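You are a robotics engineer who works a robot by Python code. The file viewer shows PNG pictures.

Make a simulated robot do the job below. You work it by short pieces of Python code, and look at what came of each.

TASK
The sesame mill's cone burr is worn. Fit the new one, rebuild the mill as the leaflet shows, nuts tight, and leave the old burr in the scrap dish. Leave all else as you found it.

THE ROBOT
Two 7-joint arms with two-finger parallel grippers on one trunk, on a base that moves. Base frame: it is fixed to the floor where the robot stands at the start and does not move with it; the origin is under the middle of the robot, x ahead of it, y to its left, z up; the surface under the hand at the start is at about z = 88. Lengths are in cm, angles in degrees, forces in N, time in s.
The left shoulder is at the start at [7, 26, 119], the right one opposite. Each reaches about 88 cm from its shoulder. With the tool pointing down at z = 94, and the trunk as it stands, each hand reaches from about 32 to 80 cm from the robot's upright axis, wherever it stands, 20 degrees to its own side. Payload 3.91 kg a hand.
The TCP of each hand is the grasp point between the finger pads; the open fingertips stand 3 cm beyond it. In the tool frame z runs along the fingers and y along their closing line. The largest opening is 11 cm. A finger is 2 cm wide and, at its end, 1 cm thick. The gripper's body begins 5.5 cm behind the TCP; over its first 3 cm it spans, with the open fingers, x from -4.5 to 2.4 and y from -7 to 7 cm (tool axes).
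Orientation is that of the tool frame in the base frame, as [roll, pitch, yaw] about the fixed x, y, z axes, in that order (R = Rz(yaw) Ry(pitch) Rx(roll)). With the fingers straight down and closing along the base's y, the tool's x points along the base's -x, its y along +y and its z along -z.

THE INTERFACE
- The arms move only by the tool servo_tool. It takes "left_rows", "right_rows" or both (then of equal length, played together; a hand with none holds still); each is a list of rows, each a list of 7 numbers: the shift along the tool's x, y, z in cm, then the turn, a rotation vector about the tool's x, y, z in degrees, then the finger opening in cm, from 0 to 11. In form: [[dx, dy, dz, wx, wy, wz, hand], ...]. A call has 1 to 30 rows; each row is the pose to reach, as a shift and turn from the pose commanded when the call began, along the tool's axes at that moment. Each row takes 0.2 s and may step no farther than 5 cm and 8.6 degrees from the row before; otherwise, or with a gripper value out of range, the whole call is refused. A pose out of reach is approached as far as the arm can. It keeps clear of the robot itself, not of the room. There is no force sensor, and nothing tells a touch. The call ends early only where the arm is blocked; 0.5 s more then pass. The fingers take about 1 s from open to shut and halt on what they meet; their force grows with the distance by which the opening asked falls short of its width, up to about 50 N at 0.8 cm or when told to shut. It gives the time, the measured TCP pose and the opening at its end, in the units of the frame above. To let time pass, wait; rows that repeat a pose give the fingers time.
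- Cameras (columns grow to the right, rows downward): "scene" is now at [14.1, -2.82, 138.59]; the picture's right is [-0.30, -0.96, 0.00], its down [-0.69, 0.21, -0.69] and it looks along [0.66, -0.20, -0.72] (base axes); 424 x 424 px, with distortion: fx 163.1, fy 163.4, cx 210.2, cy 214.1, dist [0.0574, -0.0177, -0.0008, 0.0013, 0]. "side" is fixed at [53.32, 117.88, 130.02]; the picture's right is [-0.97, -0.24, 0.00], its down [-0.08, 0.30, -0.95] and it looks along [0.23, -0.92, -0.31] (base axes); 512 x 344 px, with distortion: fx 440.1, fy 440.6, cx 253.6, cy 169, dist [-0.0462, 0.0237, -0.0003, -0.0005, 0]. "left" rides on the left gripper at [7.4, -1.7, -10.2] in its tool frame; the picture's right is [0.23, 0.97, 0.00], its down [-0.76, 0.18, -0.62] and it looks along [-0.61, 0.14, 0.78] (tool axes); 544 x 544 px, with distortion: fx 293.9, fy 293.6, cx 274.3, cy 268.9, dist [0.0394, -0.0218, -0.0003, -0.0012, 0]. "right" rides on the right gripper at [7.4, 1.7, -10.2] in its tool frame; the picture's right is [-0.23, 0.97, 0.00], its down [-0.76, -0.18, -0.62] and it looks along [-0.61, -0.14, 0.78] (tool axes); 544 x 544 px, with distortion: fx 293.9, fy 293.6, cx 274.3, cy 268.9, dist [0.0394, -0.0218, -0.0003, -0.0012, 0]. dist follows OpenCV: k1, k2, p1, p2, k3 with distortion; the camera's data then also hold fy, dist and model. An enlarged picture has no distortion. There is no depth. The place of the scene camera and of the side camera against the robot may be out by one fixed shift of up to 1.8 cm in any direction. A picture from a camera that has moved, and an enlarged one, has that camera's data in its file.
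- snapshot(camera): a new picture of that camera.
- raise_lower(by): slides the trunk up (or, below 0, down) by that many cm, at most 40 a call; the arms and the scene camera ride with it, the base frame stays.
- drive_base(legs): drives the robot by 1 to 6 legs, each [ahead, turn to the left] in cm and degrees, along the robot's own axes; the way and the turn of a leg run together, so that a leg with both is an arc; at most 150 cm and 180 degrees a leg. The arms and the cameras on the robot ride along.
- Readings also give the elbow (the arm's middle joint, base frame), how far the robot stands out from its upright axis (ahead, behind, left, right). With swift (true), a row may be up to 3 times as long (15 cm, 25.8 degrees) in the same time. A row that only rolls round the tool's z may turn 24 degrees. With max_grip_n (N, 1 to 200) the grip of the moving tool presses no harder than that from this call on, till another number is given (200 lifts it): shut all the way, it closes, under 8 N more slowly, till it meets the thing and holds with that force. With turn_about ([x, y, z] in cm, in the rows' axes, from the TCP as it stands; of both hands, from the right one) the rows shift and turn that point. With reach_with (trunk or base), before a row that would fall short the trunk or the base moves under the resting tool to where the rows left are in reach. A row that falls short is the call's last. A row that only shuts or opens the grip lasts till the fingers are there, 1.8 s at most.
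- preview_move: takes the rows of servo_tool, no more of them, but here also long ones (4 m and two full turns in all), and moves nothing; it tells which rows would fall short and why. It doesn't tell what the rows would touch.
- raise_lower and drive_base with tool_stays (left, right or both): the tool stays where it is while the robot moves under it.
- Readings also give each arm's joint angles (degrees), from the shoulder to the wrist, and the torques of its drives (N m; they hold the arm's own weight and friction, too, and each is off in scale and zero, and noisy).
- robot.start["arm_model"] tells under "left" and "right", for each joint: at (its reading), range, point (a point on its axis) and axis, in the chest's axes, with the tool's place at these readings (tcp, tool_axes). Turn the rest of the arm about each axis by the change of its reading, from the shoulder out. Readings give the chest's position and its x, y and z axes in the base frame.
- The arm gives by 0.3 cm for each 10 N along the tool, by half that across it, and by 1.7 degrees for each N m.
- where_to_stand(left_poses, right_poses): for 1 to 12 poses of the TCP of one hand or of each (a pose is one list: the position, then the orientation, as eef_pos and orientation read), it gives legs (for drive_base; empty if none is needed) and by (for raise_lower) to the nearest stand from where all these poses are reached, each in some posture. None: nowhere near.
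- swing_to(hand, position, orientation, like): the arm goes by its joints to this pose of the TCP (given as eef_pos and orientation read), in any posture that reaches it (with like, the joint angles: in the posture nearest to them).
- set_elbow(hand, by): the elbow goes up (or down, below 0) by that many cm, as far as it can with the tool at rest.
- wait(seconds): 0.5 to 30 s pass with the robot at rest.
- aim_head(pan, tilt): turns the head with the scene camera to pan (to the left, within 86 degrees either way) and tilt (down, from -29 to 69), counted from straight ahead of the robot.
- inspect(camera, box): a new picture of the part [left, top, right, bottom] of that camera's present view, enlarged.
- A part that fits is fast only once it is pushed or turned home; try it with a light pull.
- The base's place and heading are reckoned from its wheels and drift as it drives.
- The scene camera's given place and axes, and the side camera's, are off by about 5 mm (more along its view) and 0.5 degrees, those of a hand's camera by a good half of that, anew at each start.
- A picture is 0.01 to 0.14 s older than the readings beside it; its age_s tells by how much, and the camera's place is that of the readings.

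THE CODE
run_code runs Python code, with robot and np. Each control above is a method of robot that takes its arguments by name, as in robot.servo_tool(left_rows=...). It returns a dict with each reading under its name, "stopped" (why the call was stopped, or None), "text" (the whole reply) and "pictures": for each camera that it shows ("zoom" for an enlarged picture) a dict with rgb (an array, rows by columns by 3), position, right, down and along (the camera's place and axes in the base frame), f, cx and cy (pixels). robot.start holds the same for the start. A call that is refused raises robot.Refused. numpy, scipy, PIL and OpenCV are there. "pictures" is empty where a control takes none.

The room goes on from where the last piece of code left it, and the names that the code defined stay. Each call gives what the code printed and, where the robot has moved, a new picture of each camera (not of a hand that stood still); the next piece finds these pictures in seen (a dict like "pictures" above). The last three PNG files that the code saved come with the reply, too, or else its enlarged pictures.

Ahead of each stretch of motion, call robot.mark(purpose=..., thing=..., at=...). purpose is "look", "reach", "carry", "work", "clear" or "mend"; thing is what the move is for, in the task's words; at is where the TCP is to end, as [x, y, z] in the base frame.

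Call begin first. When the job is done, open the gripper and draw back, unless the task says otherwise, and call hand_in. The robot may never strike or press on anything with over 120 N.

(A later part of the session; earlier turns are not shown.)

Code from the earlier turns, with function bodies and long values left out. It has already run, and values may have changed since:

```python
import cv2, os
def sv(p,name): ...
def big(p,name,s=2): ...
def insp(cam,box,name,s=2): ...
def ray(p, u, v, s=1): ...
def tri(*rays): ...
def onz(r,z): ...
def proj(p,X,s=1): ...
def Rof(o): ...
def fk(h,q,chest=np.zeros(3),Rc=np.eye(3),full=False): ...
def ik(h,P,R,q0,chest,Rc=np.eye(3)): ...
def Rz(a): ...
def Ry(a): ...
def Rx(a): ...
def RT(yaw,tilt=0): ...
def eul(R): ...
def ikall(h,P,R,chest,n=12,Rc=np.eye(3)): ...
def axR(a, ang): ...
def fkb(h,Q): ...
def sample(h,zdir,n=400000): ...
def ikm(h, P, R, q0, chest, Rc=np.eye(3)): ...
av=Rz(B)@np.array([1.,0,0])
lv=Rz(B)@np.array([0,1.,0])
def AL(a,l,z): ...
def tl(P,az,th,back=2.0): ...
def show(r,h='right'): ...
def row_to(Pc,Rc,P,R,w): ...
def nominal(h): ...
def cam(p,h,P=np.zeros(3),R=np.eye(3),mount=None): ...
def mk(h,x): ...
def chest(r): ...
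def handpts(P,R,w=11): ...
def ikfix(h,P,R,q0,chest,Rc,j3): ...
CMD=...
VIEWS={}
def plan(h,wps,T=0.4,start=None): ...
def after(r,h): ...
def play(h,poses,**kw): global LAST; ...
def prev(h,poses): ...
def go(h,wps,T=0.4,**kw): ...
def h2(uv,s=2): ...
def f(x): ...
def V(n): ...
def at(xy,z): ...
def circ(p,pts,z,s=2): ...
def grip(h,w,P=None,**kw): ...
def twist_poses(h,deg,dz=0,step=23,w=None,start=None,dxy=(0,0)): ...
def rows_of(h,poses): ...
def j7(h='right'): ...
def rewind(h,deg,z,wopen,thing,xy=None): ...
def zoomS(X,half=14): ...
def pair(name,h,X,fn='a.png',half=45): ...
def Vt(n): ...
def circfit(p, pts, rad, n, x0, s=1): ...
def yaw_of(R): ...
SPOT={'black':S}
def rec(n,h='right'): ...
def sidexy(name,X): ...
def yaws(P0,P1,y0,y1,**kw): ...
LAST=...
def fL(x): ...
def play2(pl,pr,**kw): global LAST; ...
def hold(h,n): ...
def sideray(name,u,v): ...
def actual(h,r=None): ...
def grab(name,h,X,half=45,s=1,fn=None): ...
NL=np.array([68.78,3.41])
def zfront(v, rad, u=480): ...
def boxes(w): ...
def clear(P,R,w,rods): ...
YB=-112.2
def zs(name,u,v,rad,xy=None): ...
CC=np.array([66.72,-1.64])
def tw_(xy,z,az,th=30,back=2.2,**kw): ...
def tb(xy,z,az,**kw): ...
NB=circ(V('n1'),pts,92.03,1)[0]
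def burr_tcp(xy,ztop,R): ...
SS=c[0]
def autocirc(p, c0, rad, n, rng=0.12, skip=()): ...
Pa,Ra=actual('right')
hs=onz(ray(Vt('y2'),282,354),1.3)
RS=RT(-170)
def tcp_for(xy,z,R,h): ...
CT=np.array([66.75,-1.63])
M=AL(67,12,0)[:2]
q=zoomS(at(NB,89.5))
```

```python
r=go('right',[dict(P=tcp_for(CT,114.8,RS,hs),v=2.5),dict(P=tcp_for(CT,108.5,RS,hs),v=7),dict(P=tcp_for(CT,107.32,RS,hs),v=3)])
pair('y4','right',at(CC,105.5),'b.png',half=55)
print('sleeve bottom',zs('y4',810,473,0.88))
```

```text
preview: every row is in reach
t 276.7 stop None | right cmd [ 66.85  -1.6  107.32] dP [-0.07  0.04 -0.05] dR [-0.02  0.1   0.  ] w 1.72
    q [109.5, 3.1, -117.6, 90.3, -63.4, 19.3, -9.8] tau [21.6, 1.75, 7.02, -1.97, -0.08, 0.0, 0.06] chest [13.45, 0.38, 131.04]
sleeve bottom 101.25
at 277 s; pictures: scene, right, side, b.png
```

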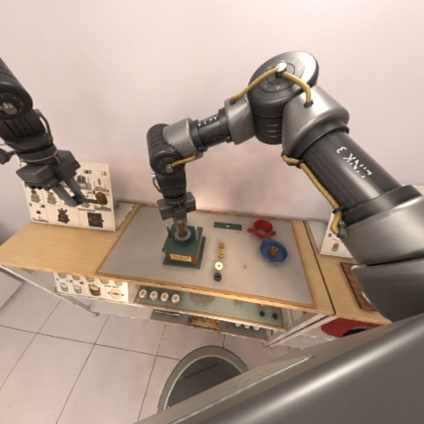

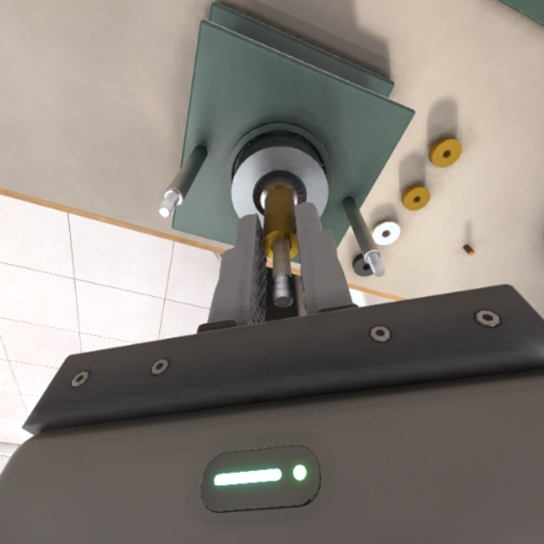

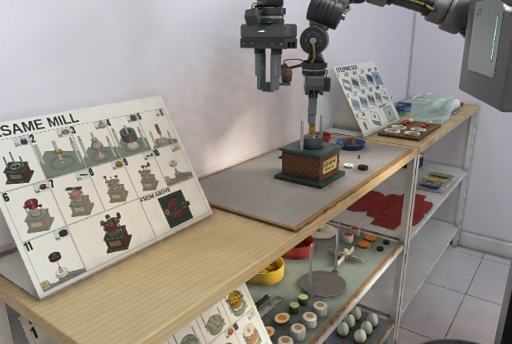

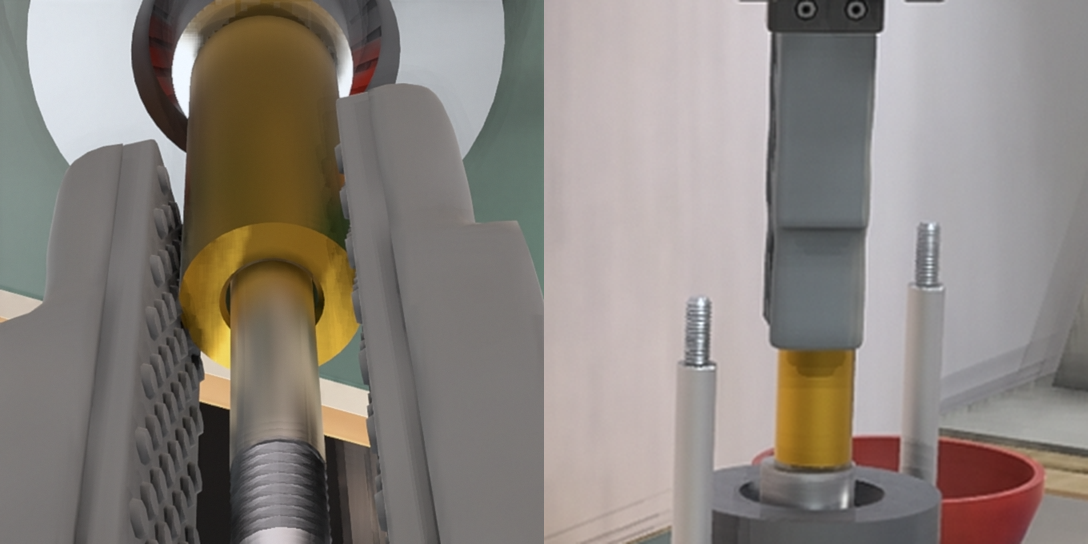

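```python
c=circ(V('h4'),[(120,316),(454,311),(285,171),(287,459)],92.75,1); print(c,SPOT['hopper'])
SH=(c[0]+SPOT['hopper'])/2
robot.mark(purpose='clear',thing='brass sleeve',at=at(CT,115).tolist())
r=grip('right',3.0); P0=CMD['right'][0]
robot.mark(purpose='reach',thing='hopper',at=at(SH,94.62).tolist())
M=AL(69,8,0)[:2]
r=go('right',[dict(P=at(P0,115.3),v=12),dict(P=at(M,114.5),R=RT(-140),v=20,w=7),dict(P=at(SH,104),R=RT(YB),w=9.9,v=22),dict(P=at(SH,97.5),v=18),dict(P=at(SH,94.62),v=7)])
grab('z1','right',at(SH+2.0*lv[:2],92.3),150,1,'a.png')
q=zoomS(at(CC,104.5)); VIEWS['z1S']=q; big(q,'b.png',2)
```

```text
(array([ 68.16, -37.29]), np.float64(4.35), np.float64(0.014)) [ 68.17 -37.54]
t 277.5 stop None | right cmd [ 66.85  -1.6  107.32] dP [-0.03  0.06 -0.09] dR [-0.03  0.2   0.  ] w 3.0
    q [109.4, 3.1, -117.6, 90.1, -63.3, 19.4, -9.9] tau [22.03, 1.6, 6.69, -1.77, -0.13, 0.08, 0.04] chest [13.44, 0.38, 131.04]
preview: every row is in reach
t 281.8 stop None | right cmd [ 68.17 -37.42  94.62] dP [ 0.1   0.04 -0.1 ] dR [-0.08 -0.19 -0.  ] w 9.91
    q [97.6, 46.2, -125.4, 91.0, -60.0, 4.7, -110.1] tau [19.22, -0.97, 6.82, 0.37, -0.13, 0.05, 0.09] chest [13.39, 0.25, 130.73]
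at 282 s; pictures: scene, right, side, a.png, b.png
```

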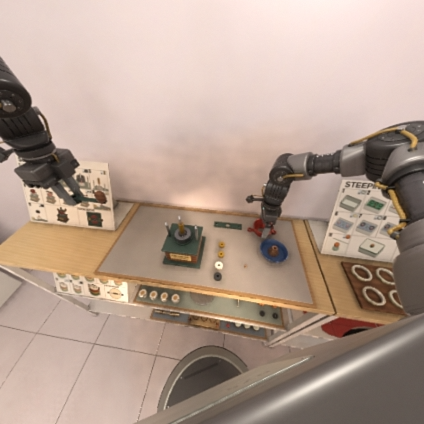

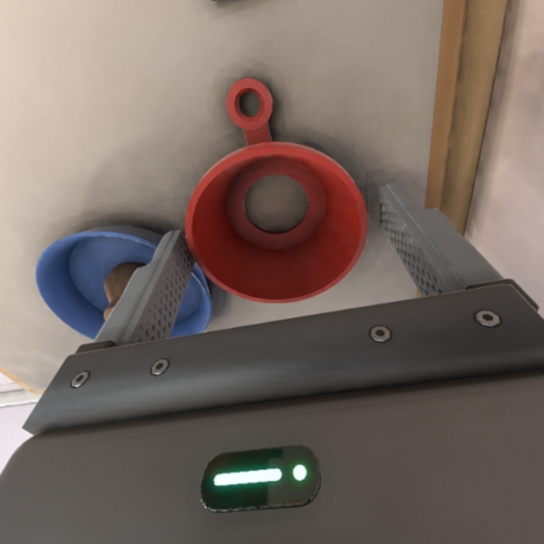

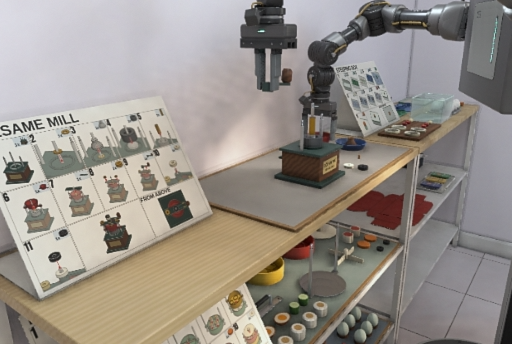

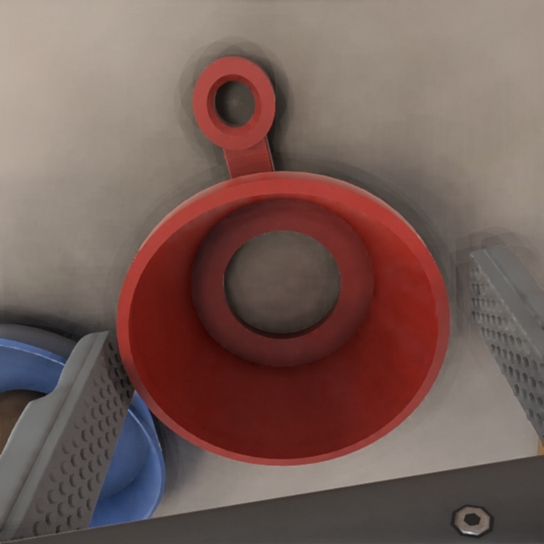

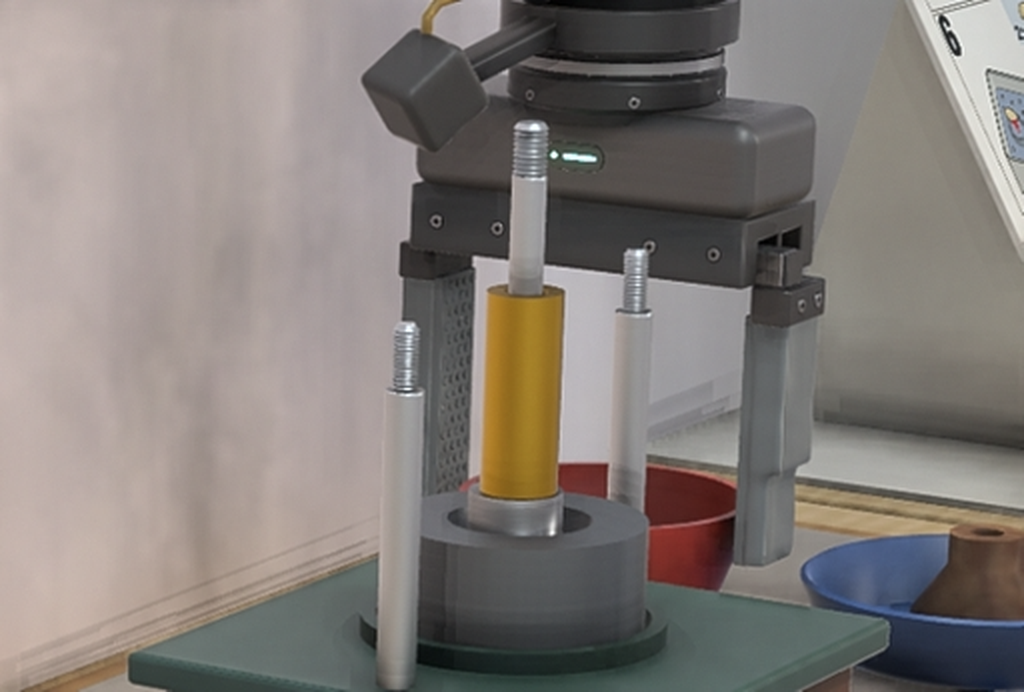

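```python
c=circ(Vt('z1'),[(117,321),(449,317),(283,179),(283,465)],1.8,1); print(c)
R=CMD['right'][1]; SH2=SH+(R@np.array([c[0][0],c[0][1],0]))[:2]*0.8
r=play('right',[(at(SH2,94.62),R,9.5),(at(SH2,94.62),R,0)],max_grip_n=25)
grab('z2','right',at(SH2+2.0*lv[:2],92.3),150,2,'a.png')
```

```text
(array([-0.04, -0.19]), np.float64(4.384), np.float64(0.004))
t 283.0 stop None | right cmd [ 68.01 -37.39  94.62] dP [ 0.06  0.08 -0.08] dR [-0.04 -0.09 -0.  ] w 8.59
    q [97.5, 46.3, -125.3, 91.4, -60.0, 4.5, -109.9] tau [18.79, -1.42, 6.67, -0.22, 0.1, 0.12, -0.04] chest [13.36, 0.26, 130.73]
at 283 s; pictures: scene, right, side, a.png
```

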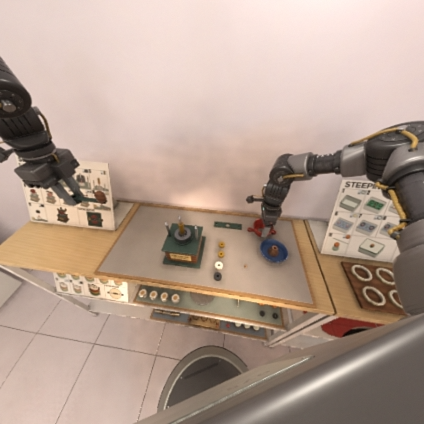

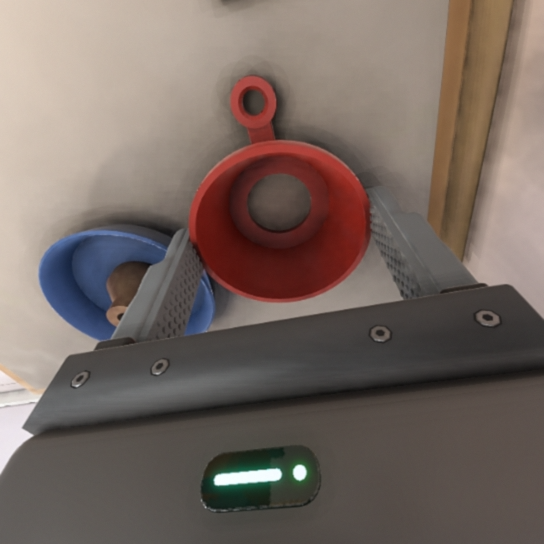

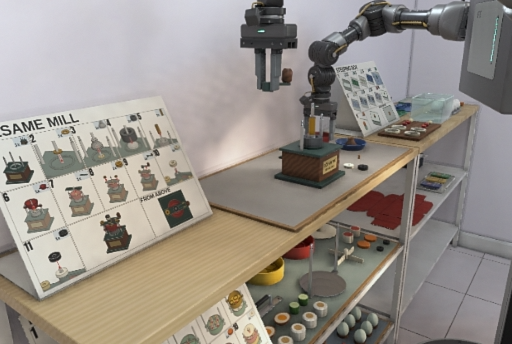

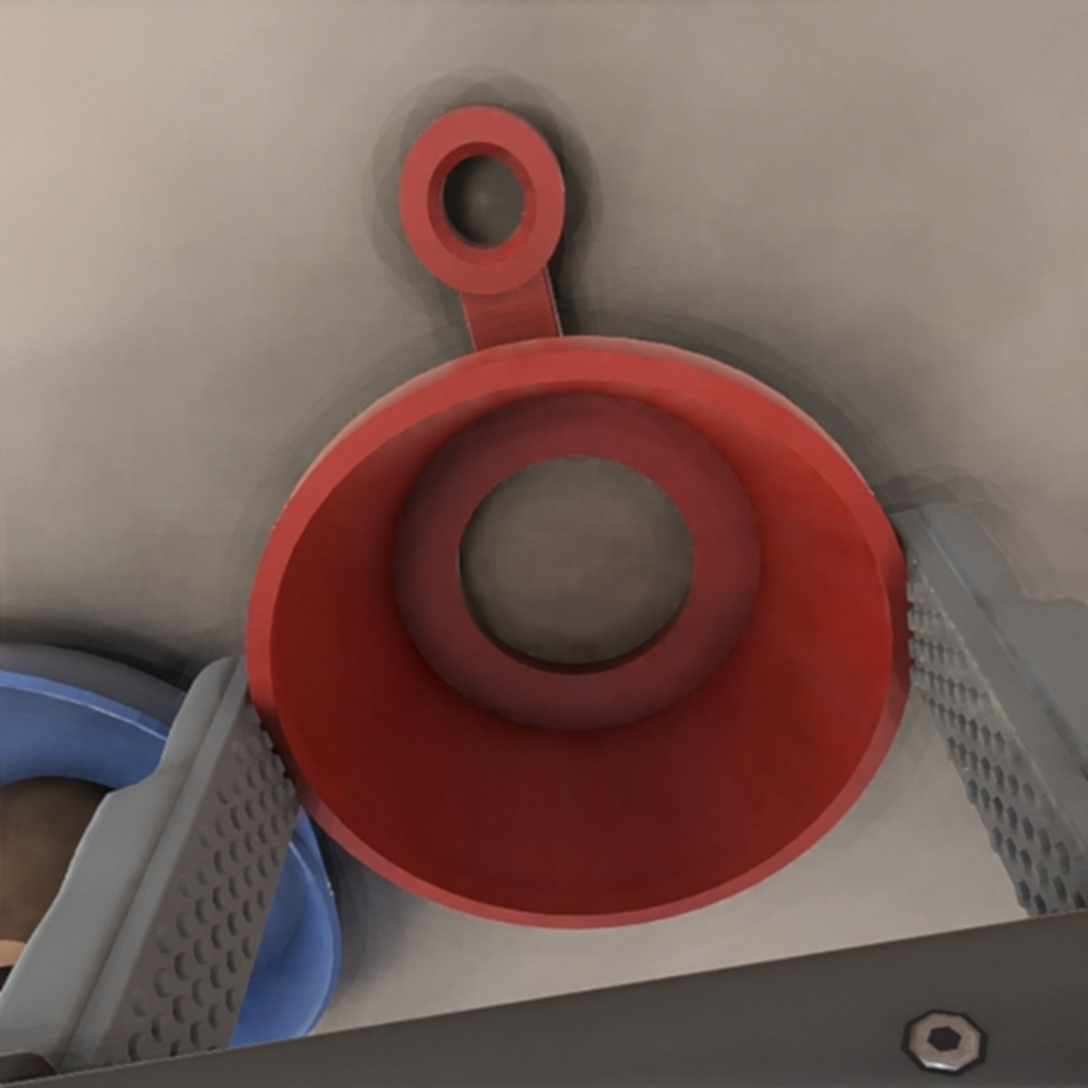

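```python
CH=np.array([66.75,-1.60])
robot.mark(purpose='carry',thing='hopper',at=at(CH,106.45).tolist())
M=AL(72,2,0)[:2]
r=go('right',[dict(P=at(SH2,97.5),v=8),dict(P=at(SH2,107),v=20),dict(P=at(M,117.5),v=20),dict(P=at(CH,118.5),v=18),dict(P=at(CH,112.7),v=7)])
grab('z3','right',at(CC+2.0*lv[:2],110),150,2,'b.png')
pair('z3b','right',at(NL,106.3),half=45)
q=zoomS(at(CC,107)); VIEWS['z3S']=q; big(q,'c.png',2)
```

```text
preview: every row is in reach
t 287.8 stop None | right cmd [ 66.75  -1.6  112.7 ] dP [-0.05  0.1  -0.02] dR [-0.04 -0.09 -0.  ] w 8.58
    q [114.9, 3.7, -114.7, 90.6, -66.7, 24.6, -68.0] tau [21.94, 1.94, 6.86, -2.68, -0.12, 0.13, 0.0] chest [13.3, 0.5, 131.0]
at 288 s; pictures: scene, right, side, b.png, a.png, c.png
```

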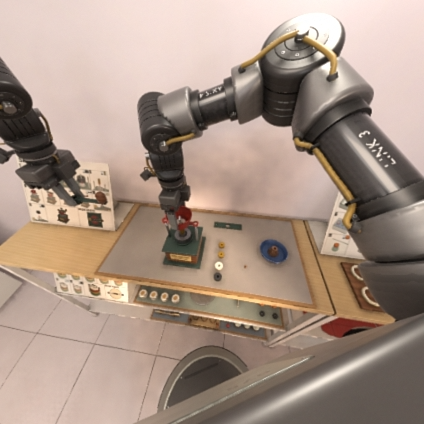

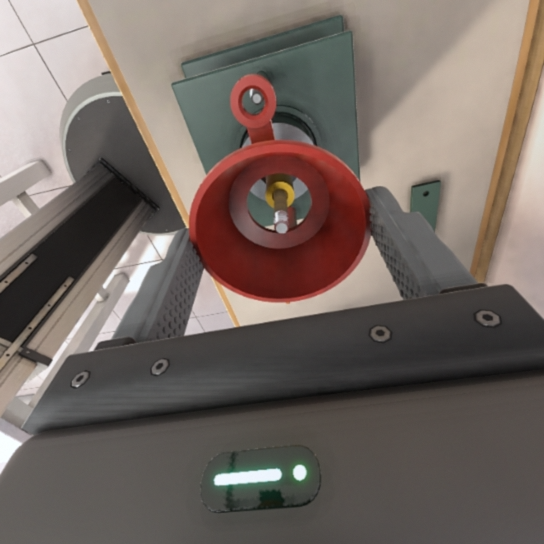

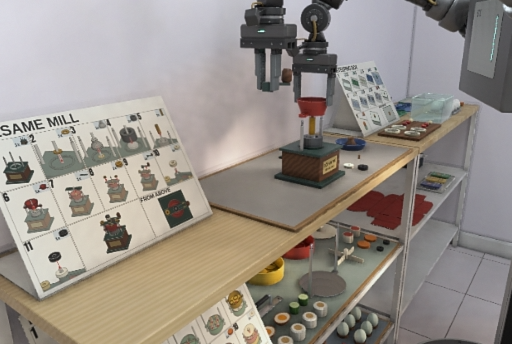

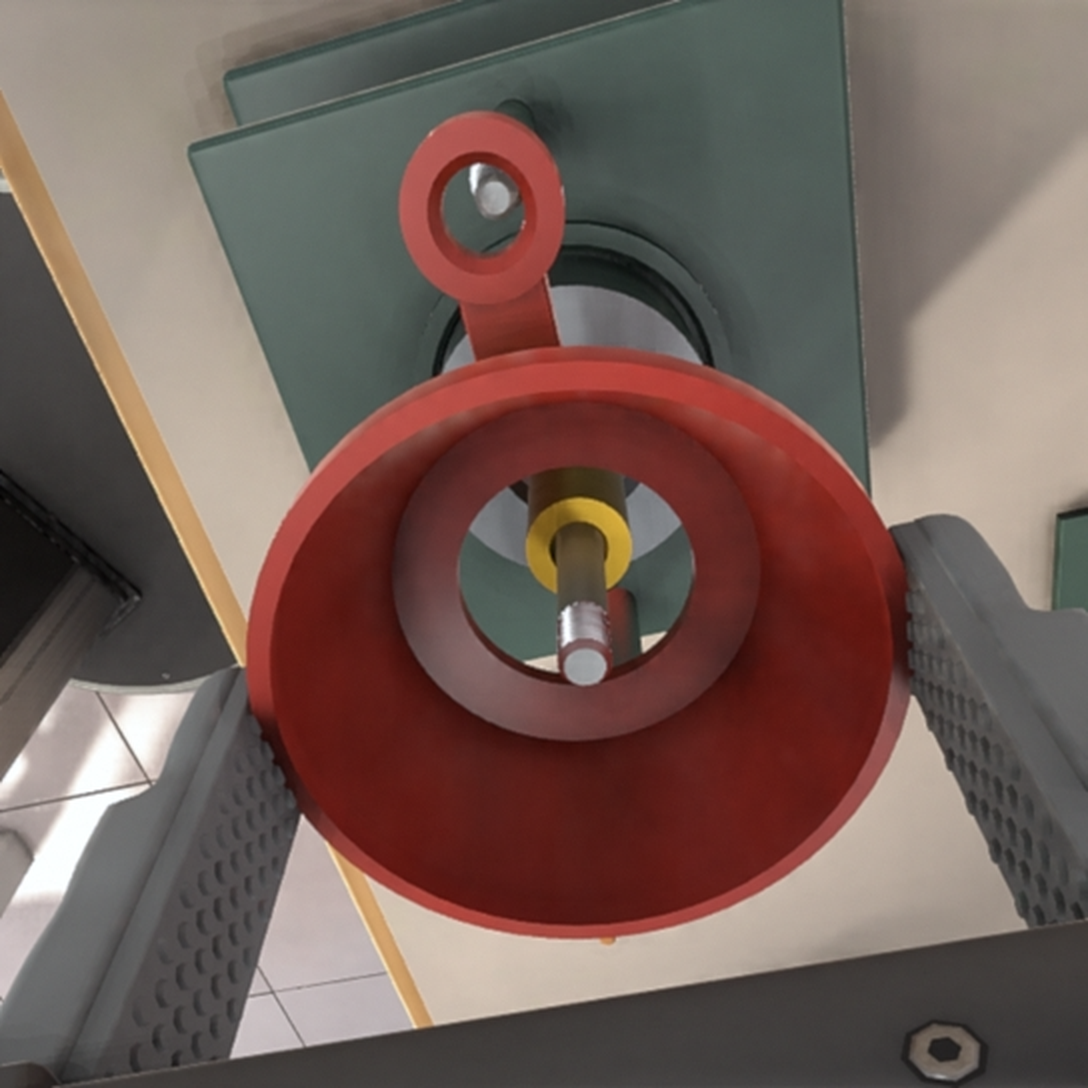

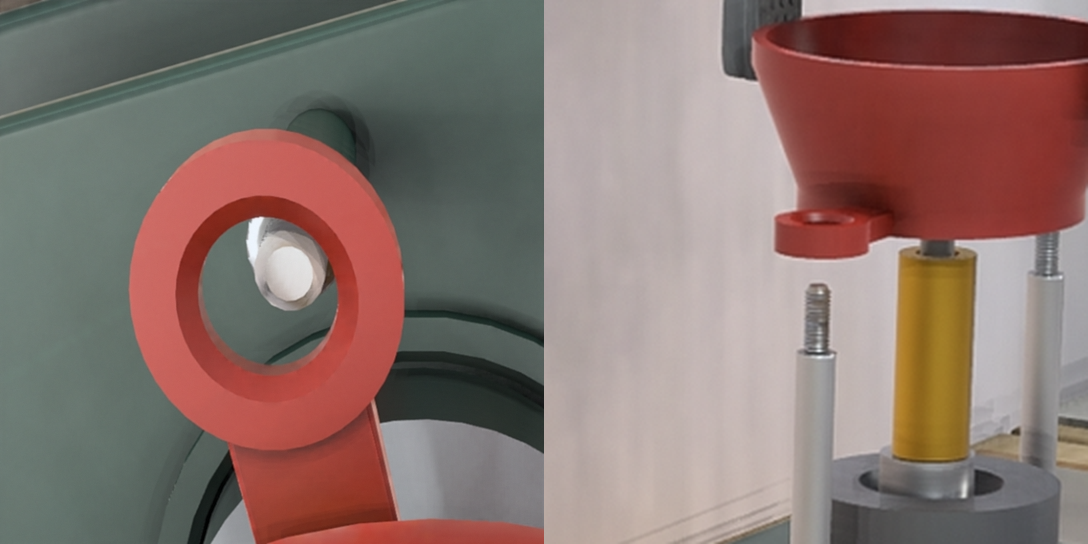

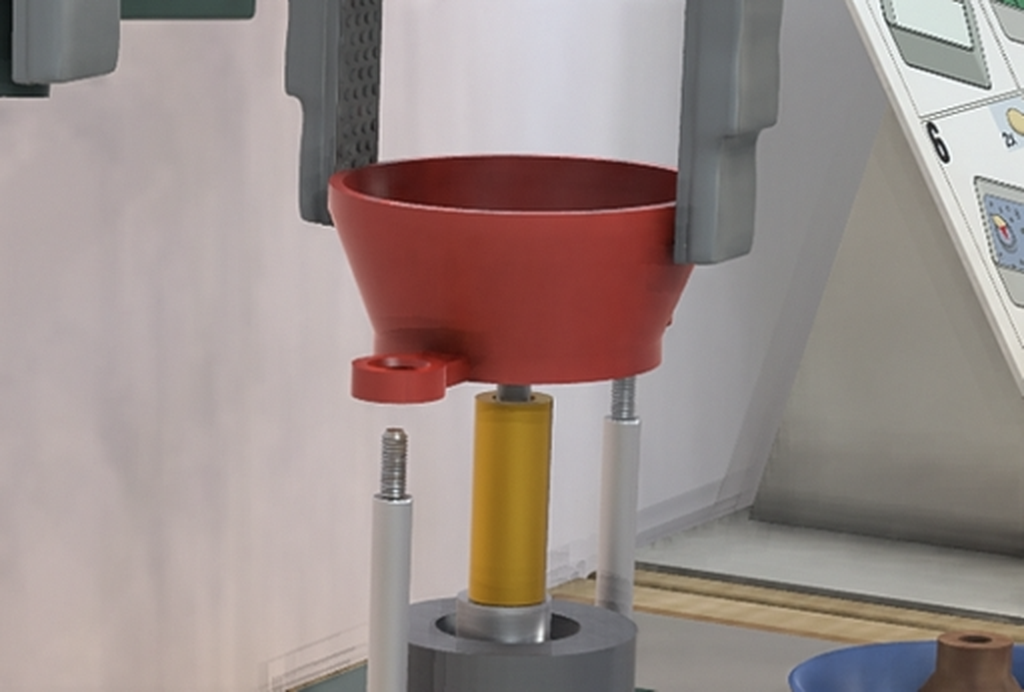

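```python
p=Vt('z3b'); za=actual('right')[0][2]
ear=onz(ray(p,266,297),za-107.55); stud=onz(ray(p,290,273),za-106.08); print('ear',ear,'stud',stud,stud-ear)
p=Vt('z3'); cen=circ(p,[(246,650),(909,640),(575,361),(578,938)],1.8,2); sh=onz(ray(p,585,665,2),za-109.8); print('centre',cen,'shaft',sh)
print('floor hole',circ(p,[(457,578),(694,574),(576,467),(576,684)],5.5,2))
```

```text
ear [ 5.42 -0.01  5.14] stud [5.33 0.09 6.61] [-0.09  0.1   1.47]
centre (array([ 0.  , -0.04]), np.float64(4.378), np.float64(0.021)) shaft [-0.06  0.08  2.89]
floor hole (array([-0.05, -0.03]), np.float64(1.901), np.float64(0.004))
at 288 s; pictures: none, as the robot has not moved
```

```python
R=CMD['right'][1]; CH2=CH+(R@np.array([-0.07,0.10,0]))[:2]; print(CH2)
r=go('right',[dict(P=at(CH2,112.2),v=2.5),dict(P=at(CH2,109.8),v=3.5),dict(P=at(CH2,107.3),v=6),dict(P=at(CH2,106.42),v=3)])
grab('z4','right',at(CC+2.0*lv[:2],104),150,1,'b.png')
pair('z4b','right',at(CC,104),'c.png',half=55)
```

```text
[66.82 -1.7 ]
preview: every row is in reach
t 290.3 stop None | right cmd [ 66.82  -1.7  106.42] dP [ 0.09 -0.02 -0.12] dR [ 0.08  0.19 -0.1 ] w 8.58
    q [108.2, 3.1, -117.2, 89.8, -63.8, 18.3, -67.9] tau [22.01, 1.78, 7.31, -2.09, -0.17, -0.03, -0.02] chest [13.28, 0.49, 131.0]
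at 290 s; pictures: scene, right, side, b.png, c.png
```

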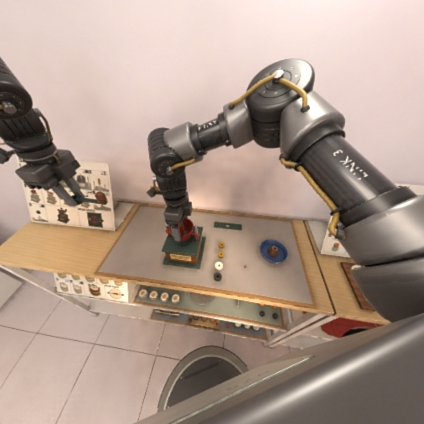

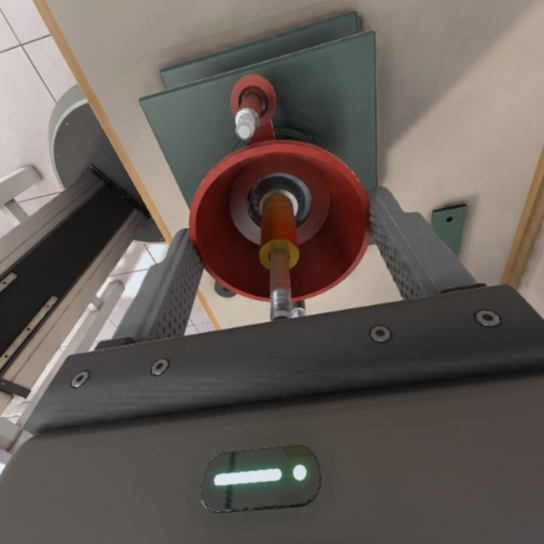

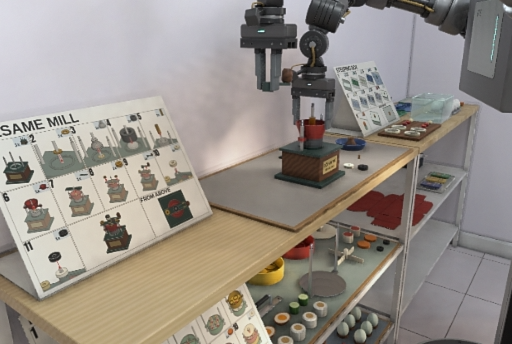

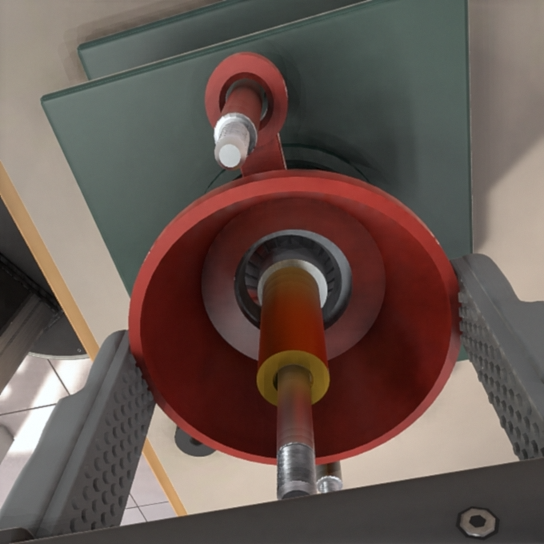

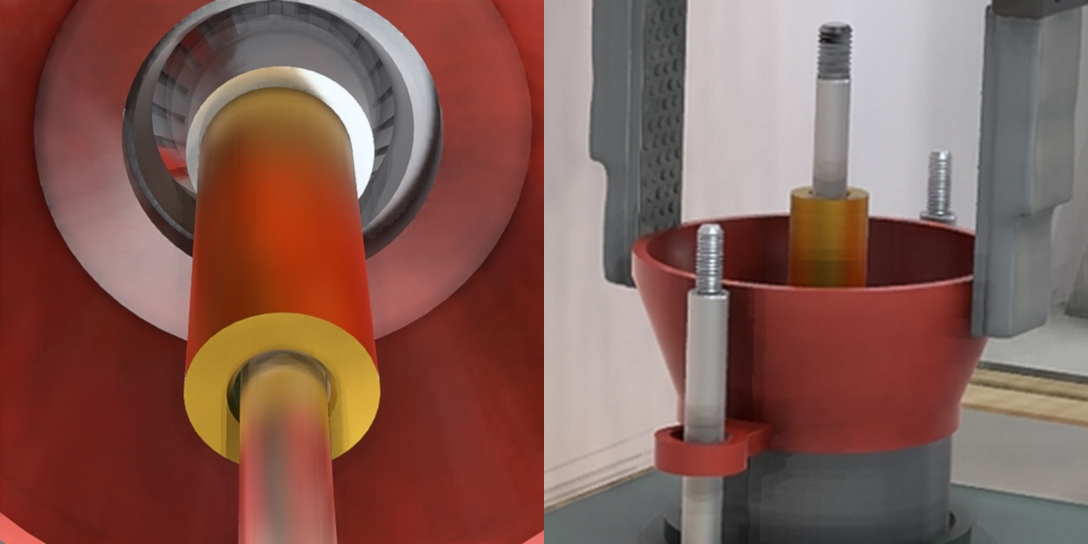

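```python
a_=onz(ray(V('g4'),307,381),89.32); b_=onz(ray(V('g4'),233,100),89.32); print(a_,b_,np.linalg.norm(a_-b_),np.degrees(np.arctan2(*(b_-a_)[1::-1]))-180,SPOT['bridge'])
SB=(a_[:2]+SPOT['bridge'])/2
robot.mark(purpose='clear',thing='hopper',at=at(CH2,115).tolist())
r=grip('right',9.8); P0=CMD['right'][0]
robot.mark(purpose='reach',thing='bridge',at=at(SB,91.8).tolist())
M=AL(74,11,0)[:2]
r=go('right',[dict(P=at(P0,115.3),v=12),dict(P=at(M,114.5),v=20,w=6),dict(P=at(SB,107),w=4.3,v=22),dict(P=at(SB,94.2),v=22),dict(P=at(SB,91.85),v=5)])
grab('j1','right',at(SB+2.5*lv[:2],89.3),110,2,'a.png')
q=zoomS(at(CC,104)); VIEWS['j1S']=q; big(q,'b.png',2)
```

```text
[ 75.13 -23.14  89.32] [ 77.13 -18.2   89.32] 5.3341860300038055 -112.04294661972037 [ 75.14 -23.1 ]
t 291.2 stop None | right cmd [ 66.82  -1.7  106.42] dP [ 0.13 -0.01 -0.14] dR [ 0.08  0.19 -0.1 ] w 9.77
    q [108.2, 3.1, -117.3, 89.7, -63.8, 18.4, -68.0] tau [21.46, 1.69, 6.58, -1.65, -0.15, 0.06, 0.01] chest [13.29, 0.49, 131.0]
preview: every row is in reach
t 295.3 stop None | right cmd [ 75.13 -23.12  91.85] dP [-0.04  0.01  0.  ] dR [-0.05  0.13  0.1 ] w 4.37
    q [92.3, 22.4, -126.0, 72.8, -56.8, 12.0, -101.5] tau [23.32, -0.02, 6.4, -1.06, -0.14, 0.02, 0.08] chest [13.35, 0.44, 130.65]
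at 295 s; pictures: scene, right, side, a.png, b.png
```

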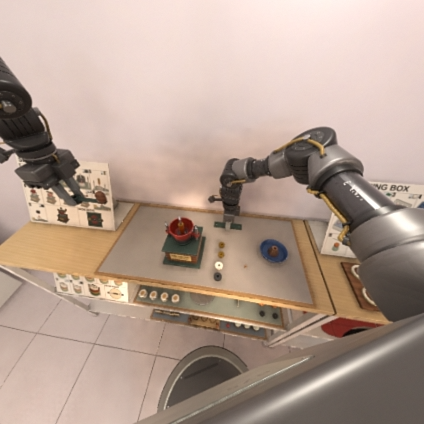

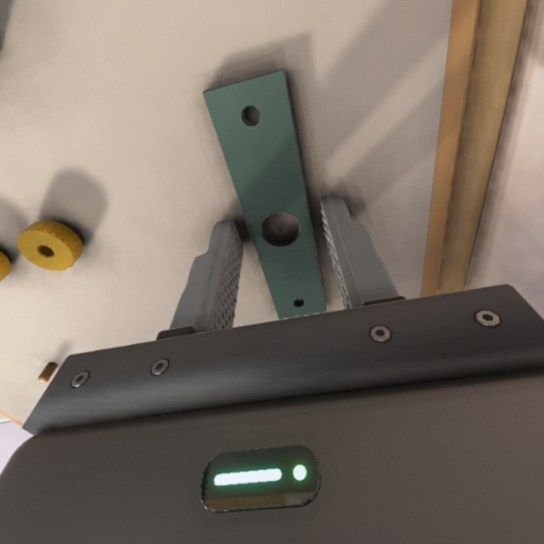

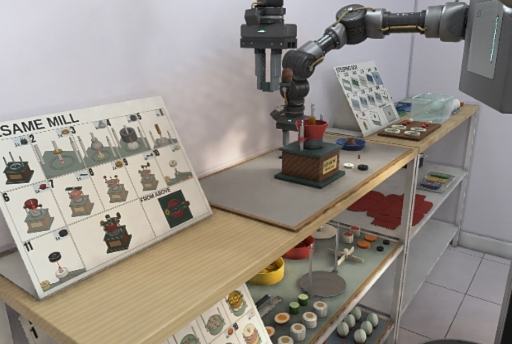

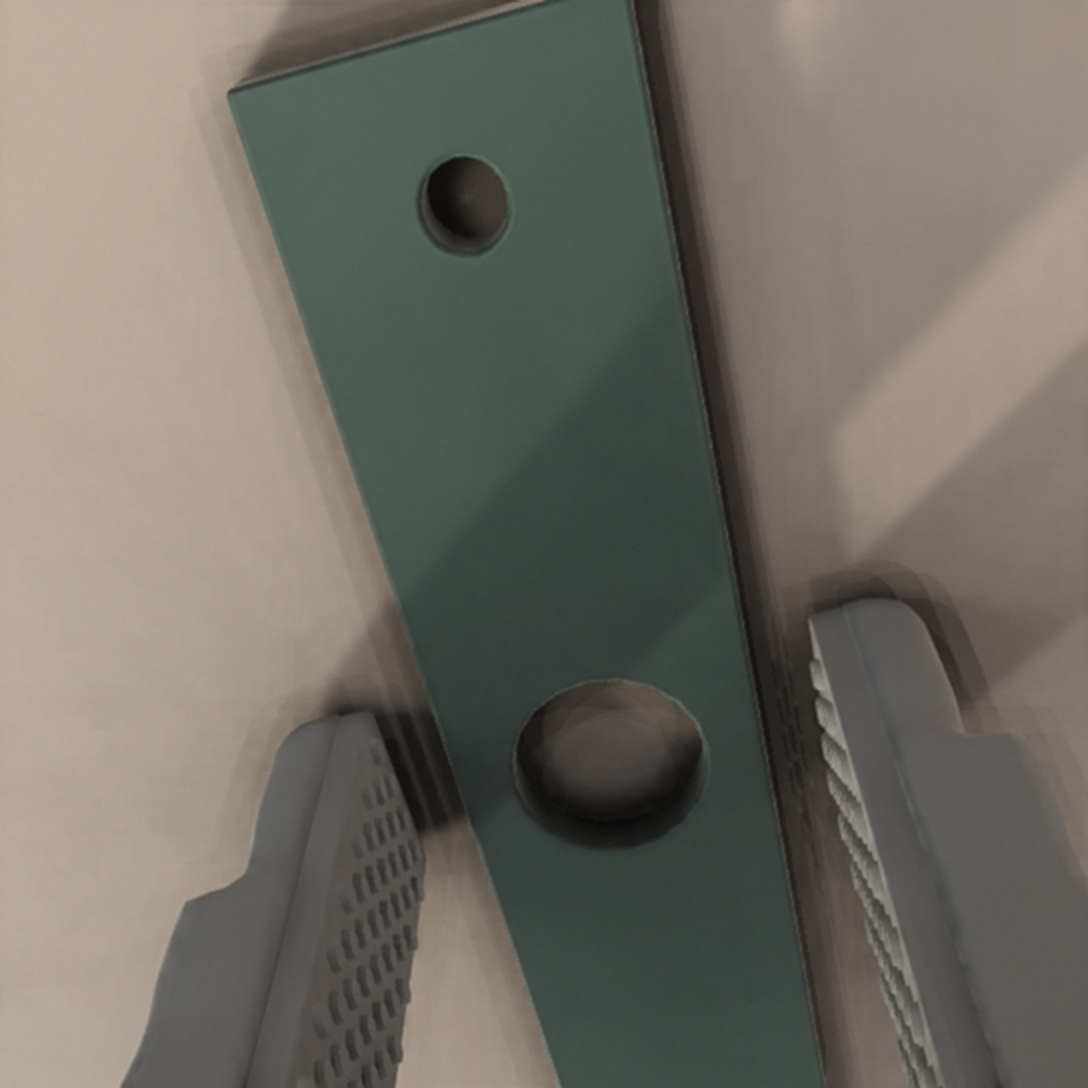

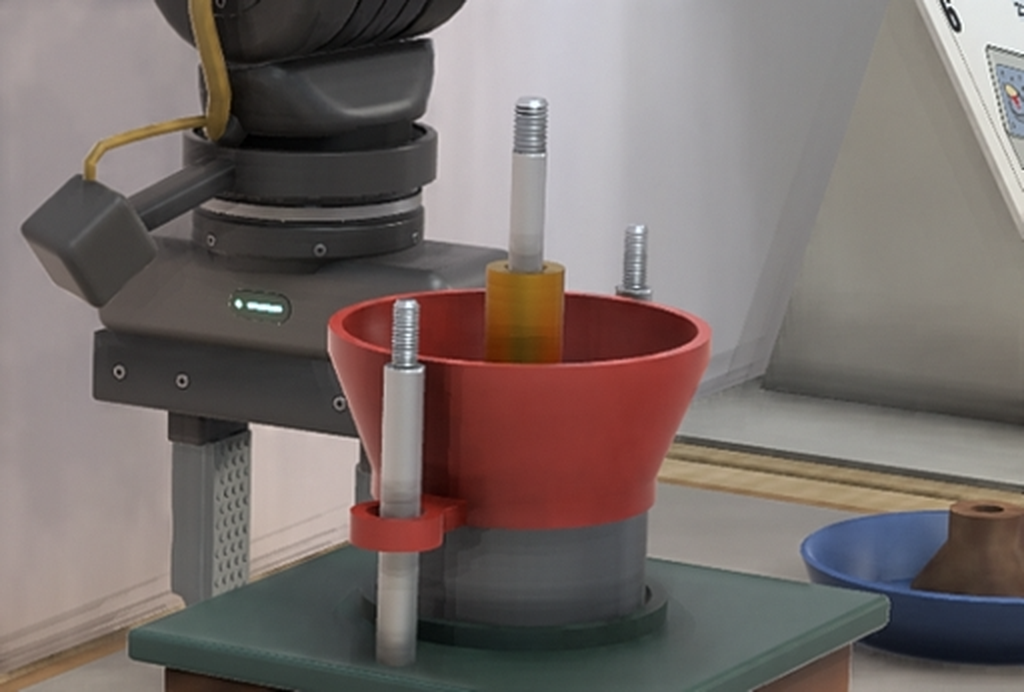

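```python
r=grip('right',0,max_grip_n=35)
CB=np.array([66.78,-1.63])
robot.mark(purpose='carry',thing='bridge',at=at(CB,107.8).tolist())
r=go('right',[dict(P=at(SB,94.5),v=8),dict(P=at(SB,108),v=22),dict(P=at(M,115),v=22),dict(P=at(CB,116),v=18),dict(P=at(CB,109.75),v=6)])
grab('j2','right',at(CC+1.5*lv[:2],107),130,2,'b.png')
pair('j2b','right',at(NL,106.3),half=45)
q=zoomS(at(CC,107)); VIEWS['j2S']=q; big(q,'c.png',2)
```

```text
t 296.6 stop None | right cmd [ 75.13 -23.12  91.85] dP [-0.01  0.01 -0.02] dR [-0.05  0.13  0.1 ] w 3.15
    q [92.2, 22.4, -126.0, 72.5, -56.8, 12.1, -101.6] tau [22.78, -0.6, 5.99, -1.54, 0.03, -0.03, 0.1] chest [13.33, 0.45, 130.65]
preview: every row is in reach
t 300.9 stop stopped in row 19 (right hand): the arm was blocked; the commanded pose is now the measured one | right cmd [ 66.78  -1.63 109.75] dP [0.26 0.16 3.15] dR [ 0.29 -0.88 -0.2 ] w 0.02
    q [112.9, 4.5, -111.1, 89.4, -70.7, 22.2, -69.7] tau [18.12, 0.89, 5.03, -1.39, -0.25, 0.06, 0.01] chest [13.33, 0.49, 131.07]
!!! t: 300.9
left_eef_pos: [73.15, 26.44, 120.03]
left_orientation: [-179.9, 0.0, 68.0]
left_gripper_width: 2.31
left_joint angles: [124.0, 15.4, -130.8, 77.3, -67.6, 38.2, 32.4]
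left_joint torques: [23.83, -1.61, 5.61, -3.05, 0.02, -0.02, -0.04]
left_elbow: [50.15, 36.34, 150.06]
right_eef_pos: [67.04, -1.47, 112.9]
right_orientation: [179.3, -0.6, 67.6]
right_gripper_width: 0.02
right_joint angles: [112.9, 4.5, -111.1, 89.4, -70.7, 22.2, -69.7]
right_joint torques: [18.12, 0.89, 5.03, -1.39, -0.25, 0.06, 0.01]
right_elbow: [57.05, -23.14, 144.76]
right joints allow a turn about the tool's z of: 
Traceback (most recent call last):
  File "code99", line 5, in <module>
    r=go('right',[dict(P=at(SB,94.5),v=8),dict(P=at(SB,108),v=22),dict(P=at(M,115),v=22),dict(P=at(CB,116),v=18),dict(P=at(CB,109.75),v=6)])
  File "code25", line 48, in go
    return play(h,poses,**kw)
  File "code25", line 40, in play
    if r['stopped'] or 'short' in r['text']: print('!!!',r['text'][:600]); raise RuntimeError('stopped')
                                                                           ^^^^^^^^^^^^^^^^^^^^^^^^^^^^^
RuntimeError: stopped
at 301 s; pictures: scene, right, side
```

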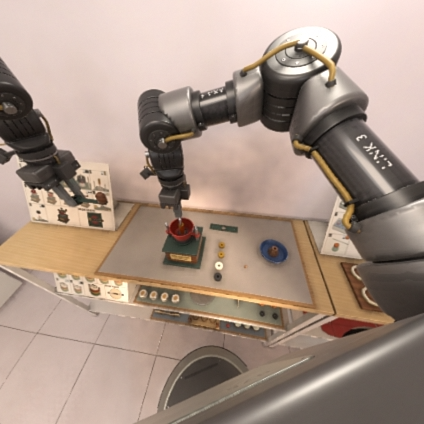

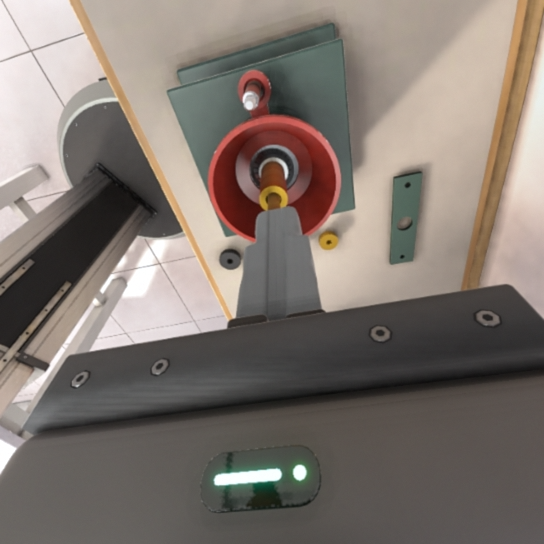

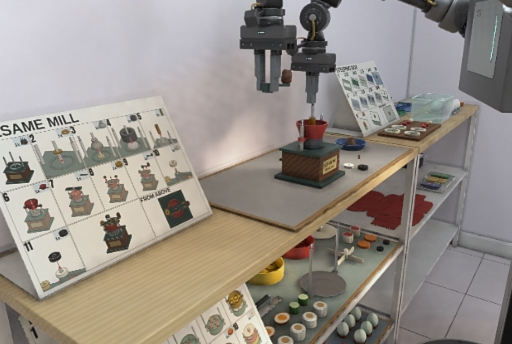

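```python
print(LAST['text'])
CMD['right']=[np.array(LAST['right_eef_pos']),Rof(LAST['right_orientation']),0.0]
g=grab('m1','right',at(SB,89.3),70,2,'a.png')
q=zoomS(at(CC,104)); VIEWS['m1S']=q; big(q,'b.png',2)
pCm=insp('scene',[160,200,260,280],'c.png')
```

```text
t: 300.9
left_eef_pos: [73.15, 26.44, 120.03]
left_orientation: [-179.9, 0.0, 68.0]
left_gripper_width: 2.31
left_joint angles: [124.0, 15.4, -130.8, 77.3, -67.6, 38.2, 32.4]
left_joint torques: [23.83, -1.61, 5.61, -3.05, 0.02, -0.02, -0.04]
left_elbow: [50.15, 36.34, 150.06]
right_eef_pos: [67.04, -1.47, 112.9]
right_orientation: [179.3, -0.6, 67.6]
right_gripper_width: 0.02
right_joint angles: [112.9, 4.5, -111.1, 89.4, -70.7, 22.2, -69.7]
right_joint torques: [18.12, 0.89, 5.03, -1.39, -0.25, 0.06, 0.01]
right_elbow: [57.05, -23.14, 144.76]
right joints allow a turn about the tool's z of: [240.0, -110.0]
trunk travel left (down, up): [-82.2, 11.8]
robot x, y, heading: [13.05, 0.83, 3.5]
stands out: [67.2, 28.4, 42.1, 33.0]
chest position: [13.33, 0.49, 131.07]
chest axes: [[0.9984, 0.0568, 0.0001], [-0.0568, 0.9984, -0.0002], [-0.0001, 0.0002, 1.0]]
head pan, tilt: [-17.2, 46.4]
stopped in row 19 (right hand): the arm was blocked; the commanded pose is now the measured one
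at 301 s; pictures: a.png, b.png, c.png
```

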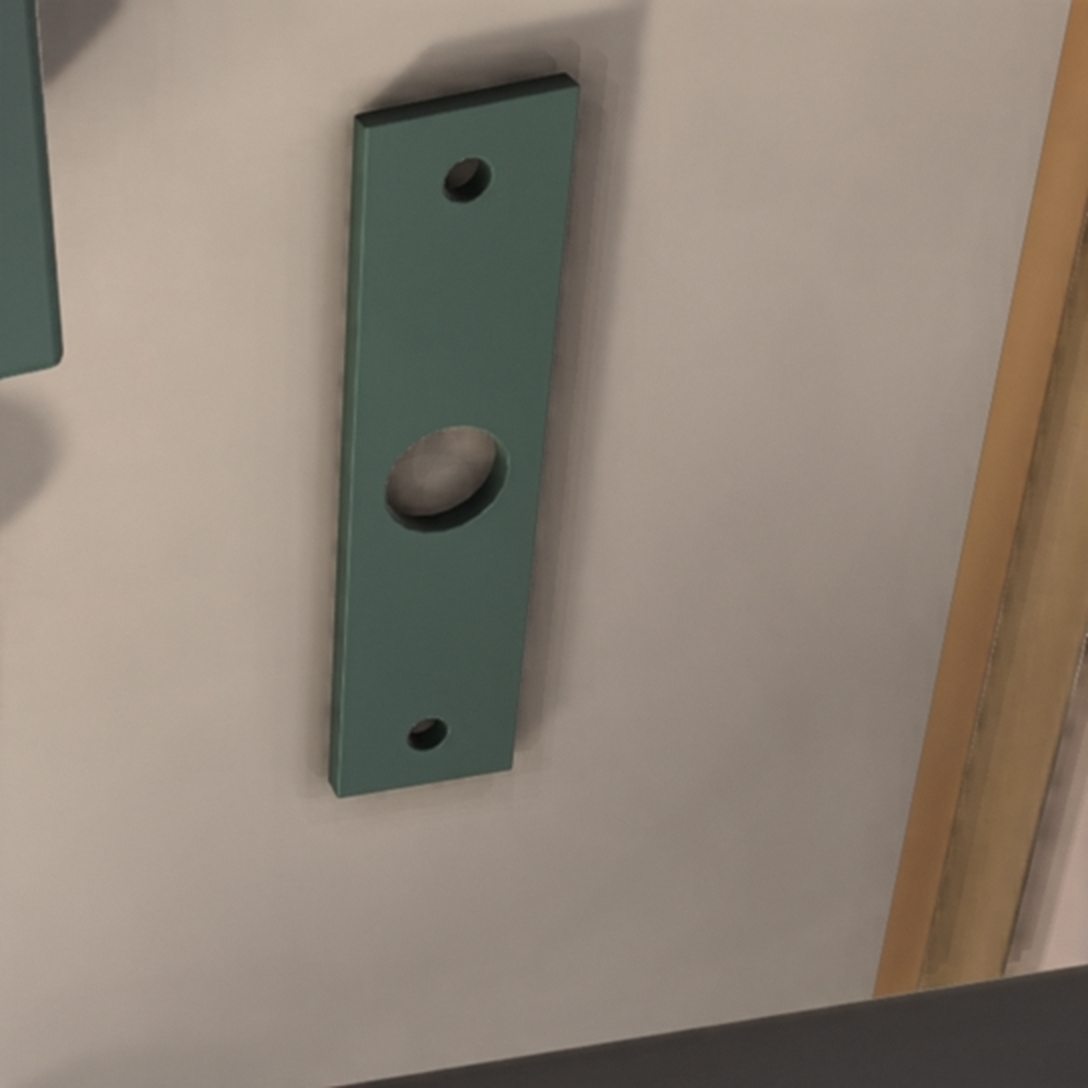

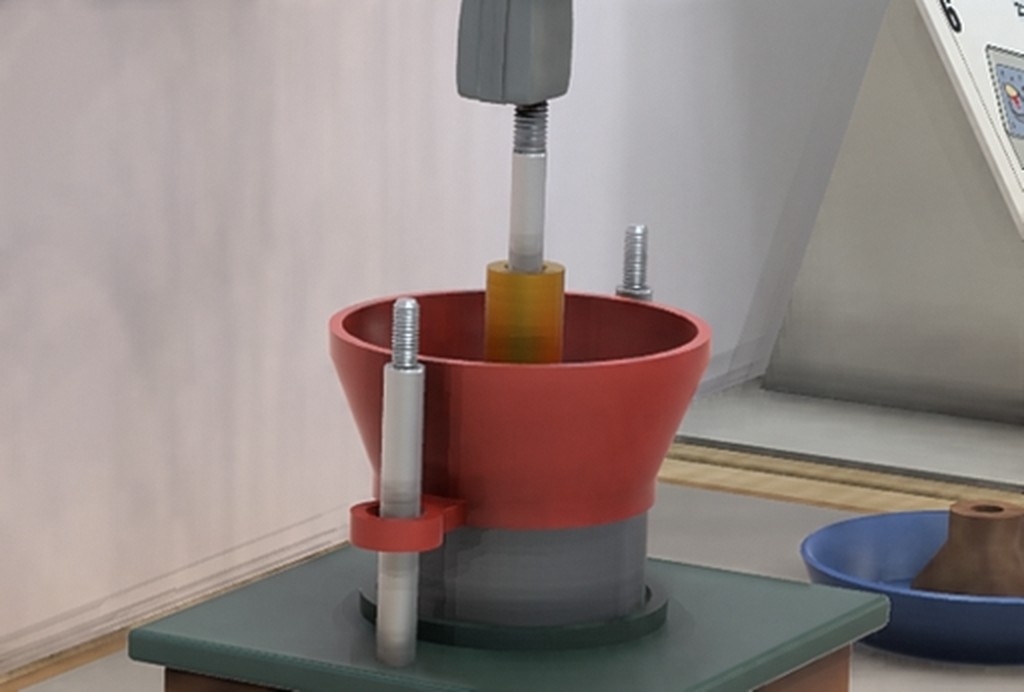

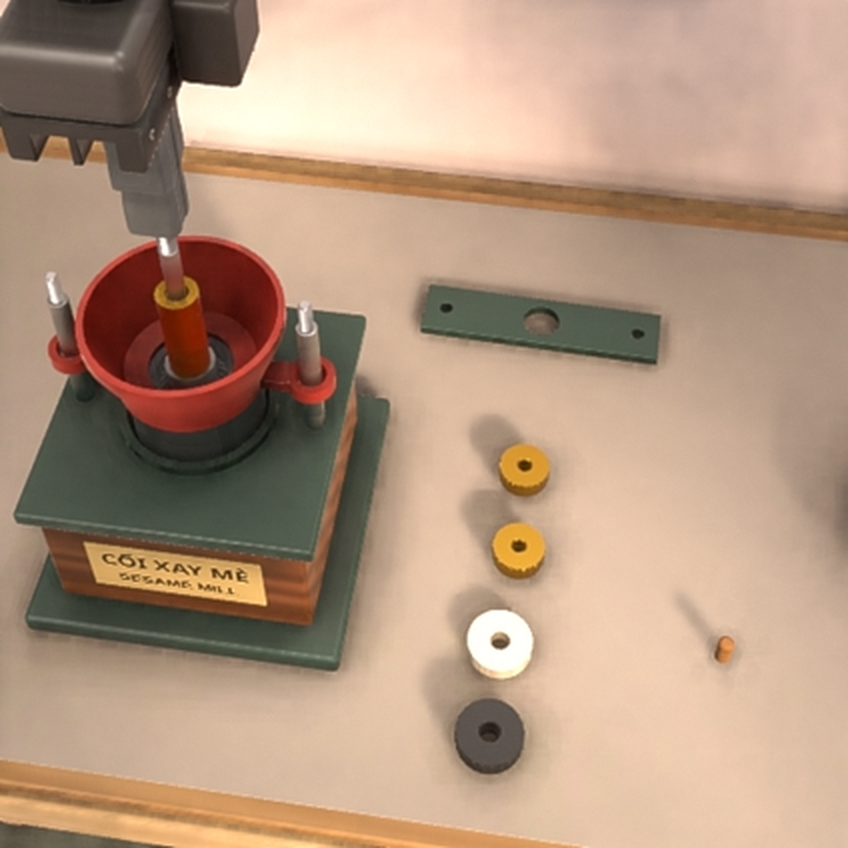

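```python
p=V('m1'); h1_=onz(ray(p,467,180,2),89.32); h2_=onz(ray(p,428,734,2),89.32); h0_=onz(ray(p,447,479,2),89.32)
print(h0_,h1_,h2_,np.linalg.norm(h1_-h2_)); SB2=(h1_+h2_)[:2]/2; YB2=np.degrees(np.arctan2(*(h1_-h2_)[1::-1]))-180; print(SB2,YB2,(SB2-SB)@av[:2],(SB2-SB)@lv[:2])
robot.mark(purpose='mend',thing='bridge: pick it up again after it slipped',at=at(SB2,91.65).tolist())
P0=CMD['right'][0]
r=go('right',[dict(P=at(P0,115.5),v=8),dict(P=at(M,114.5),R=RT(YB2),v=20,w=4.3),dict(P=at(SB2,107),v=22),dict(P=at(SB2,95),v=22),dict(P=at(SB2,93),v=6)])
grab('m2','right',at(SB2+1.0*lv[:2],89.3),125,2,'a.png')
```

```text
[ 74.22 -20.68  89.32] [ 76.38 -15.77  89.32] [ 72.   -25.6   89.32] 10.757164865843682
[ 74.19 -20.69] -114.02279365489139 -1.7929725687765448 1.9007025544117166
preview: every row is in reach
t 304.9 stop None | right cmd [ 74.19 -20.69  93.  ] dP [ 0.22 -0.11 -0.2 ] dR [-0.04 -0.09  0.02] w 4.32
    q [92.8, 21.0, -125.4, 75.5, -57.1, 10.5, -95.9] tau [23.56, -0.27, 6.37, -0.64, -0.13, 0.18, -0.03] chest [13.48, 0.35, 131.29]
at 305 s; pictures: scene, right, side, a.png
```

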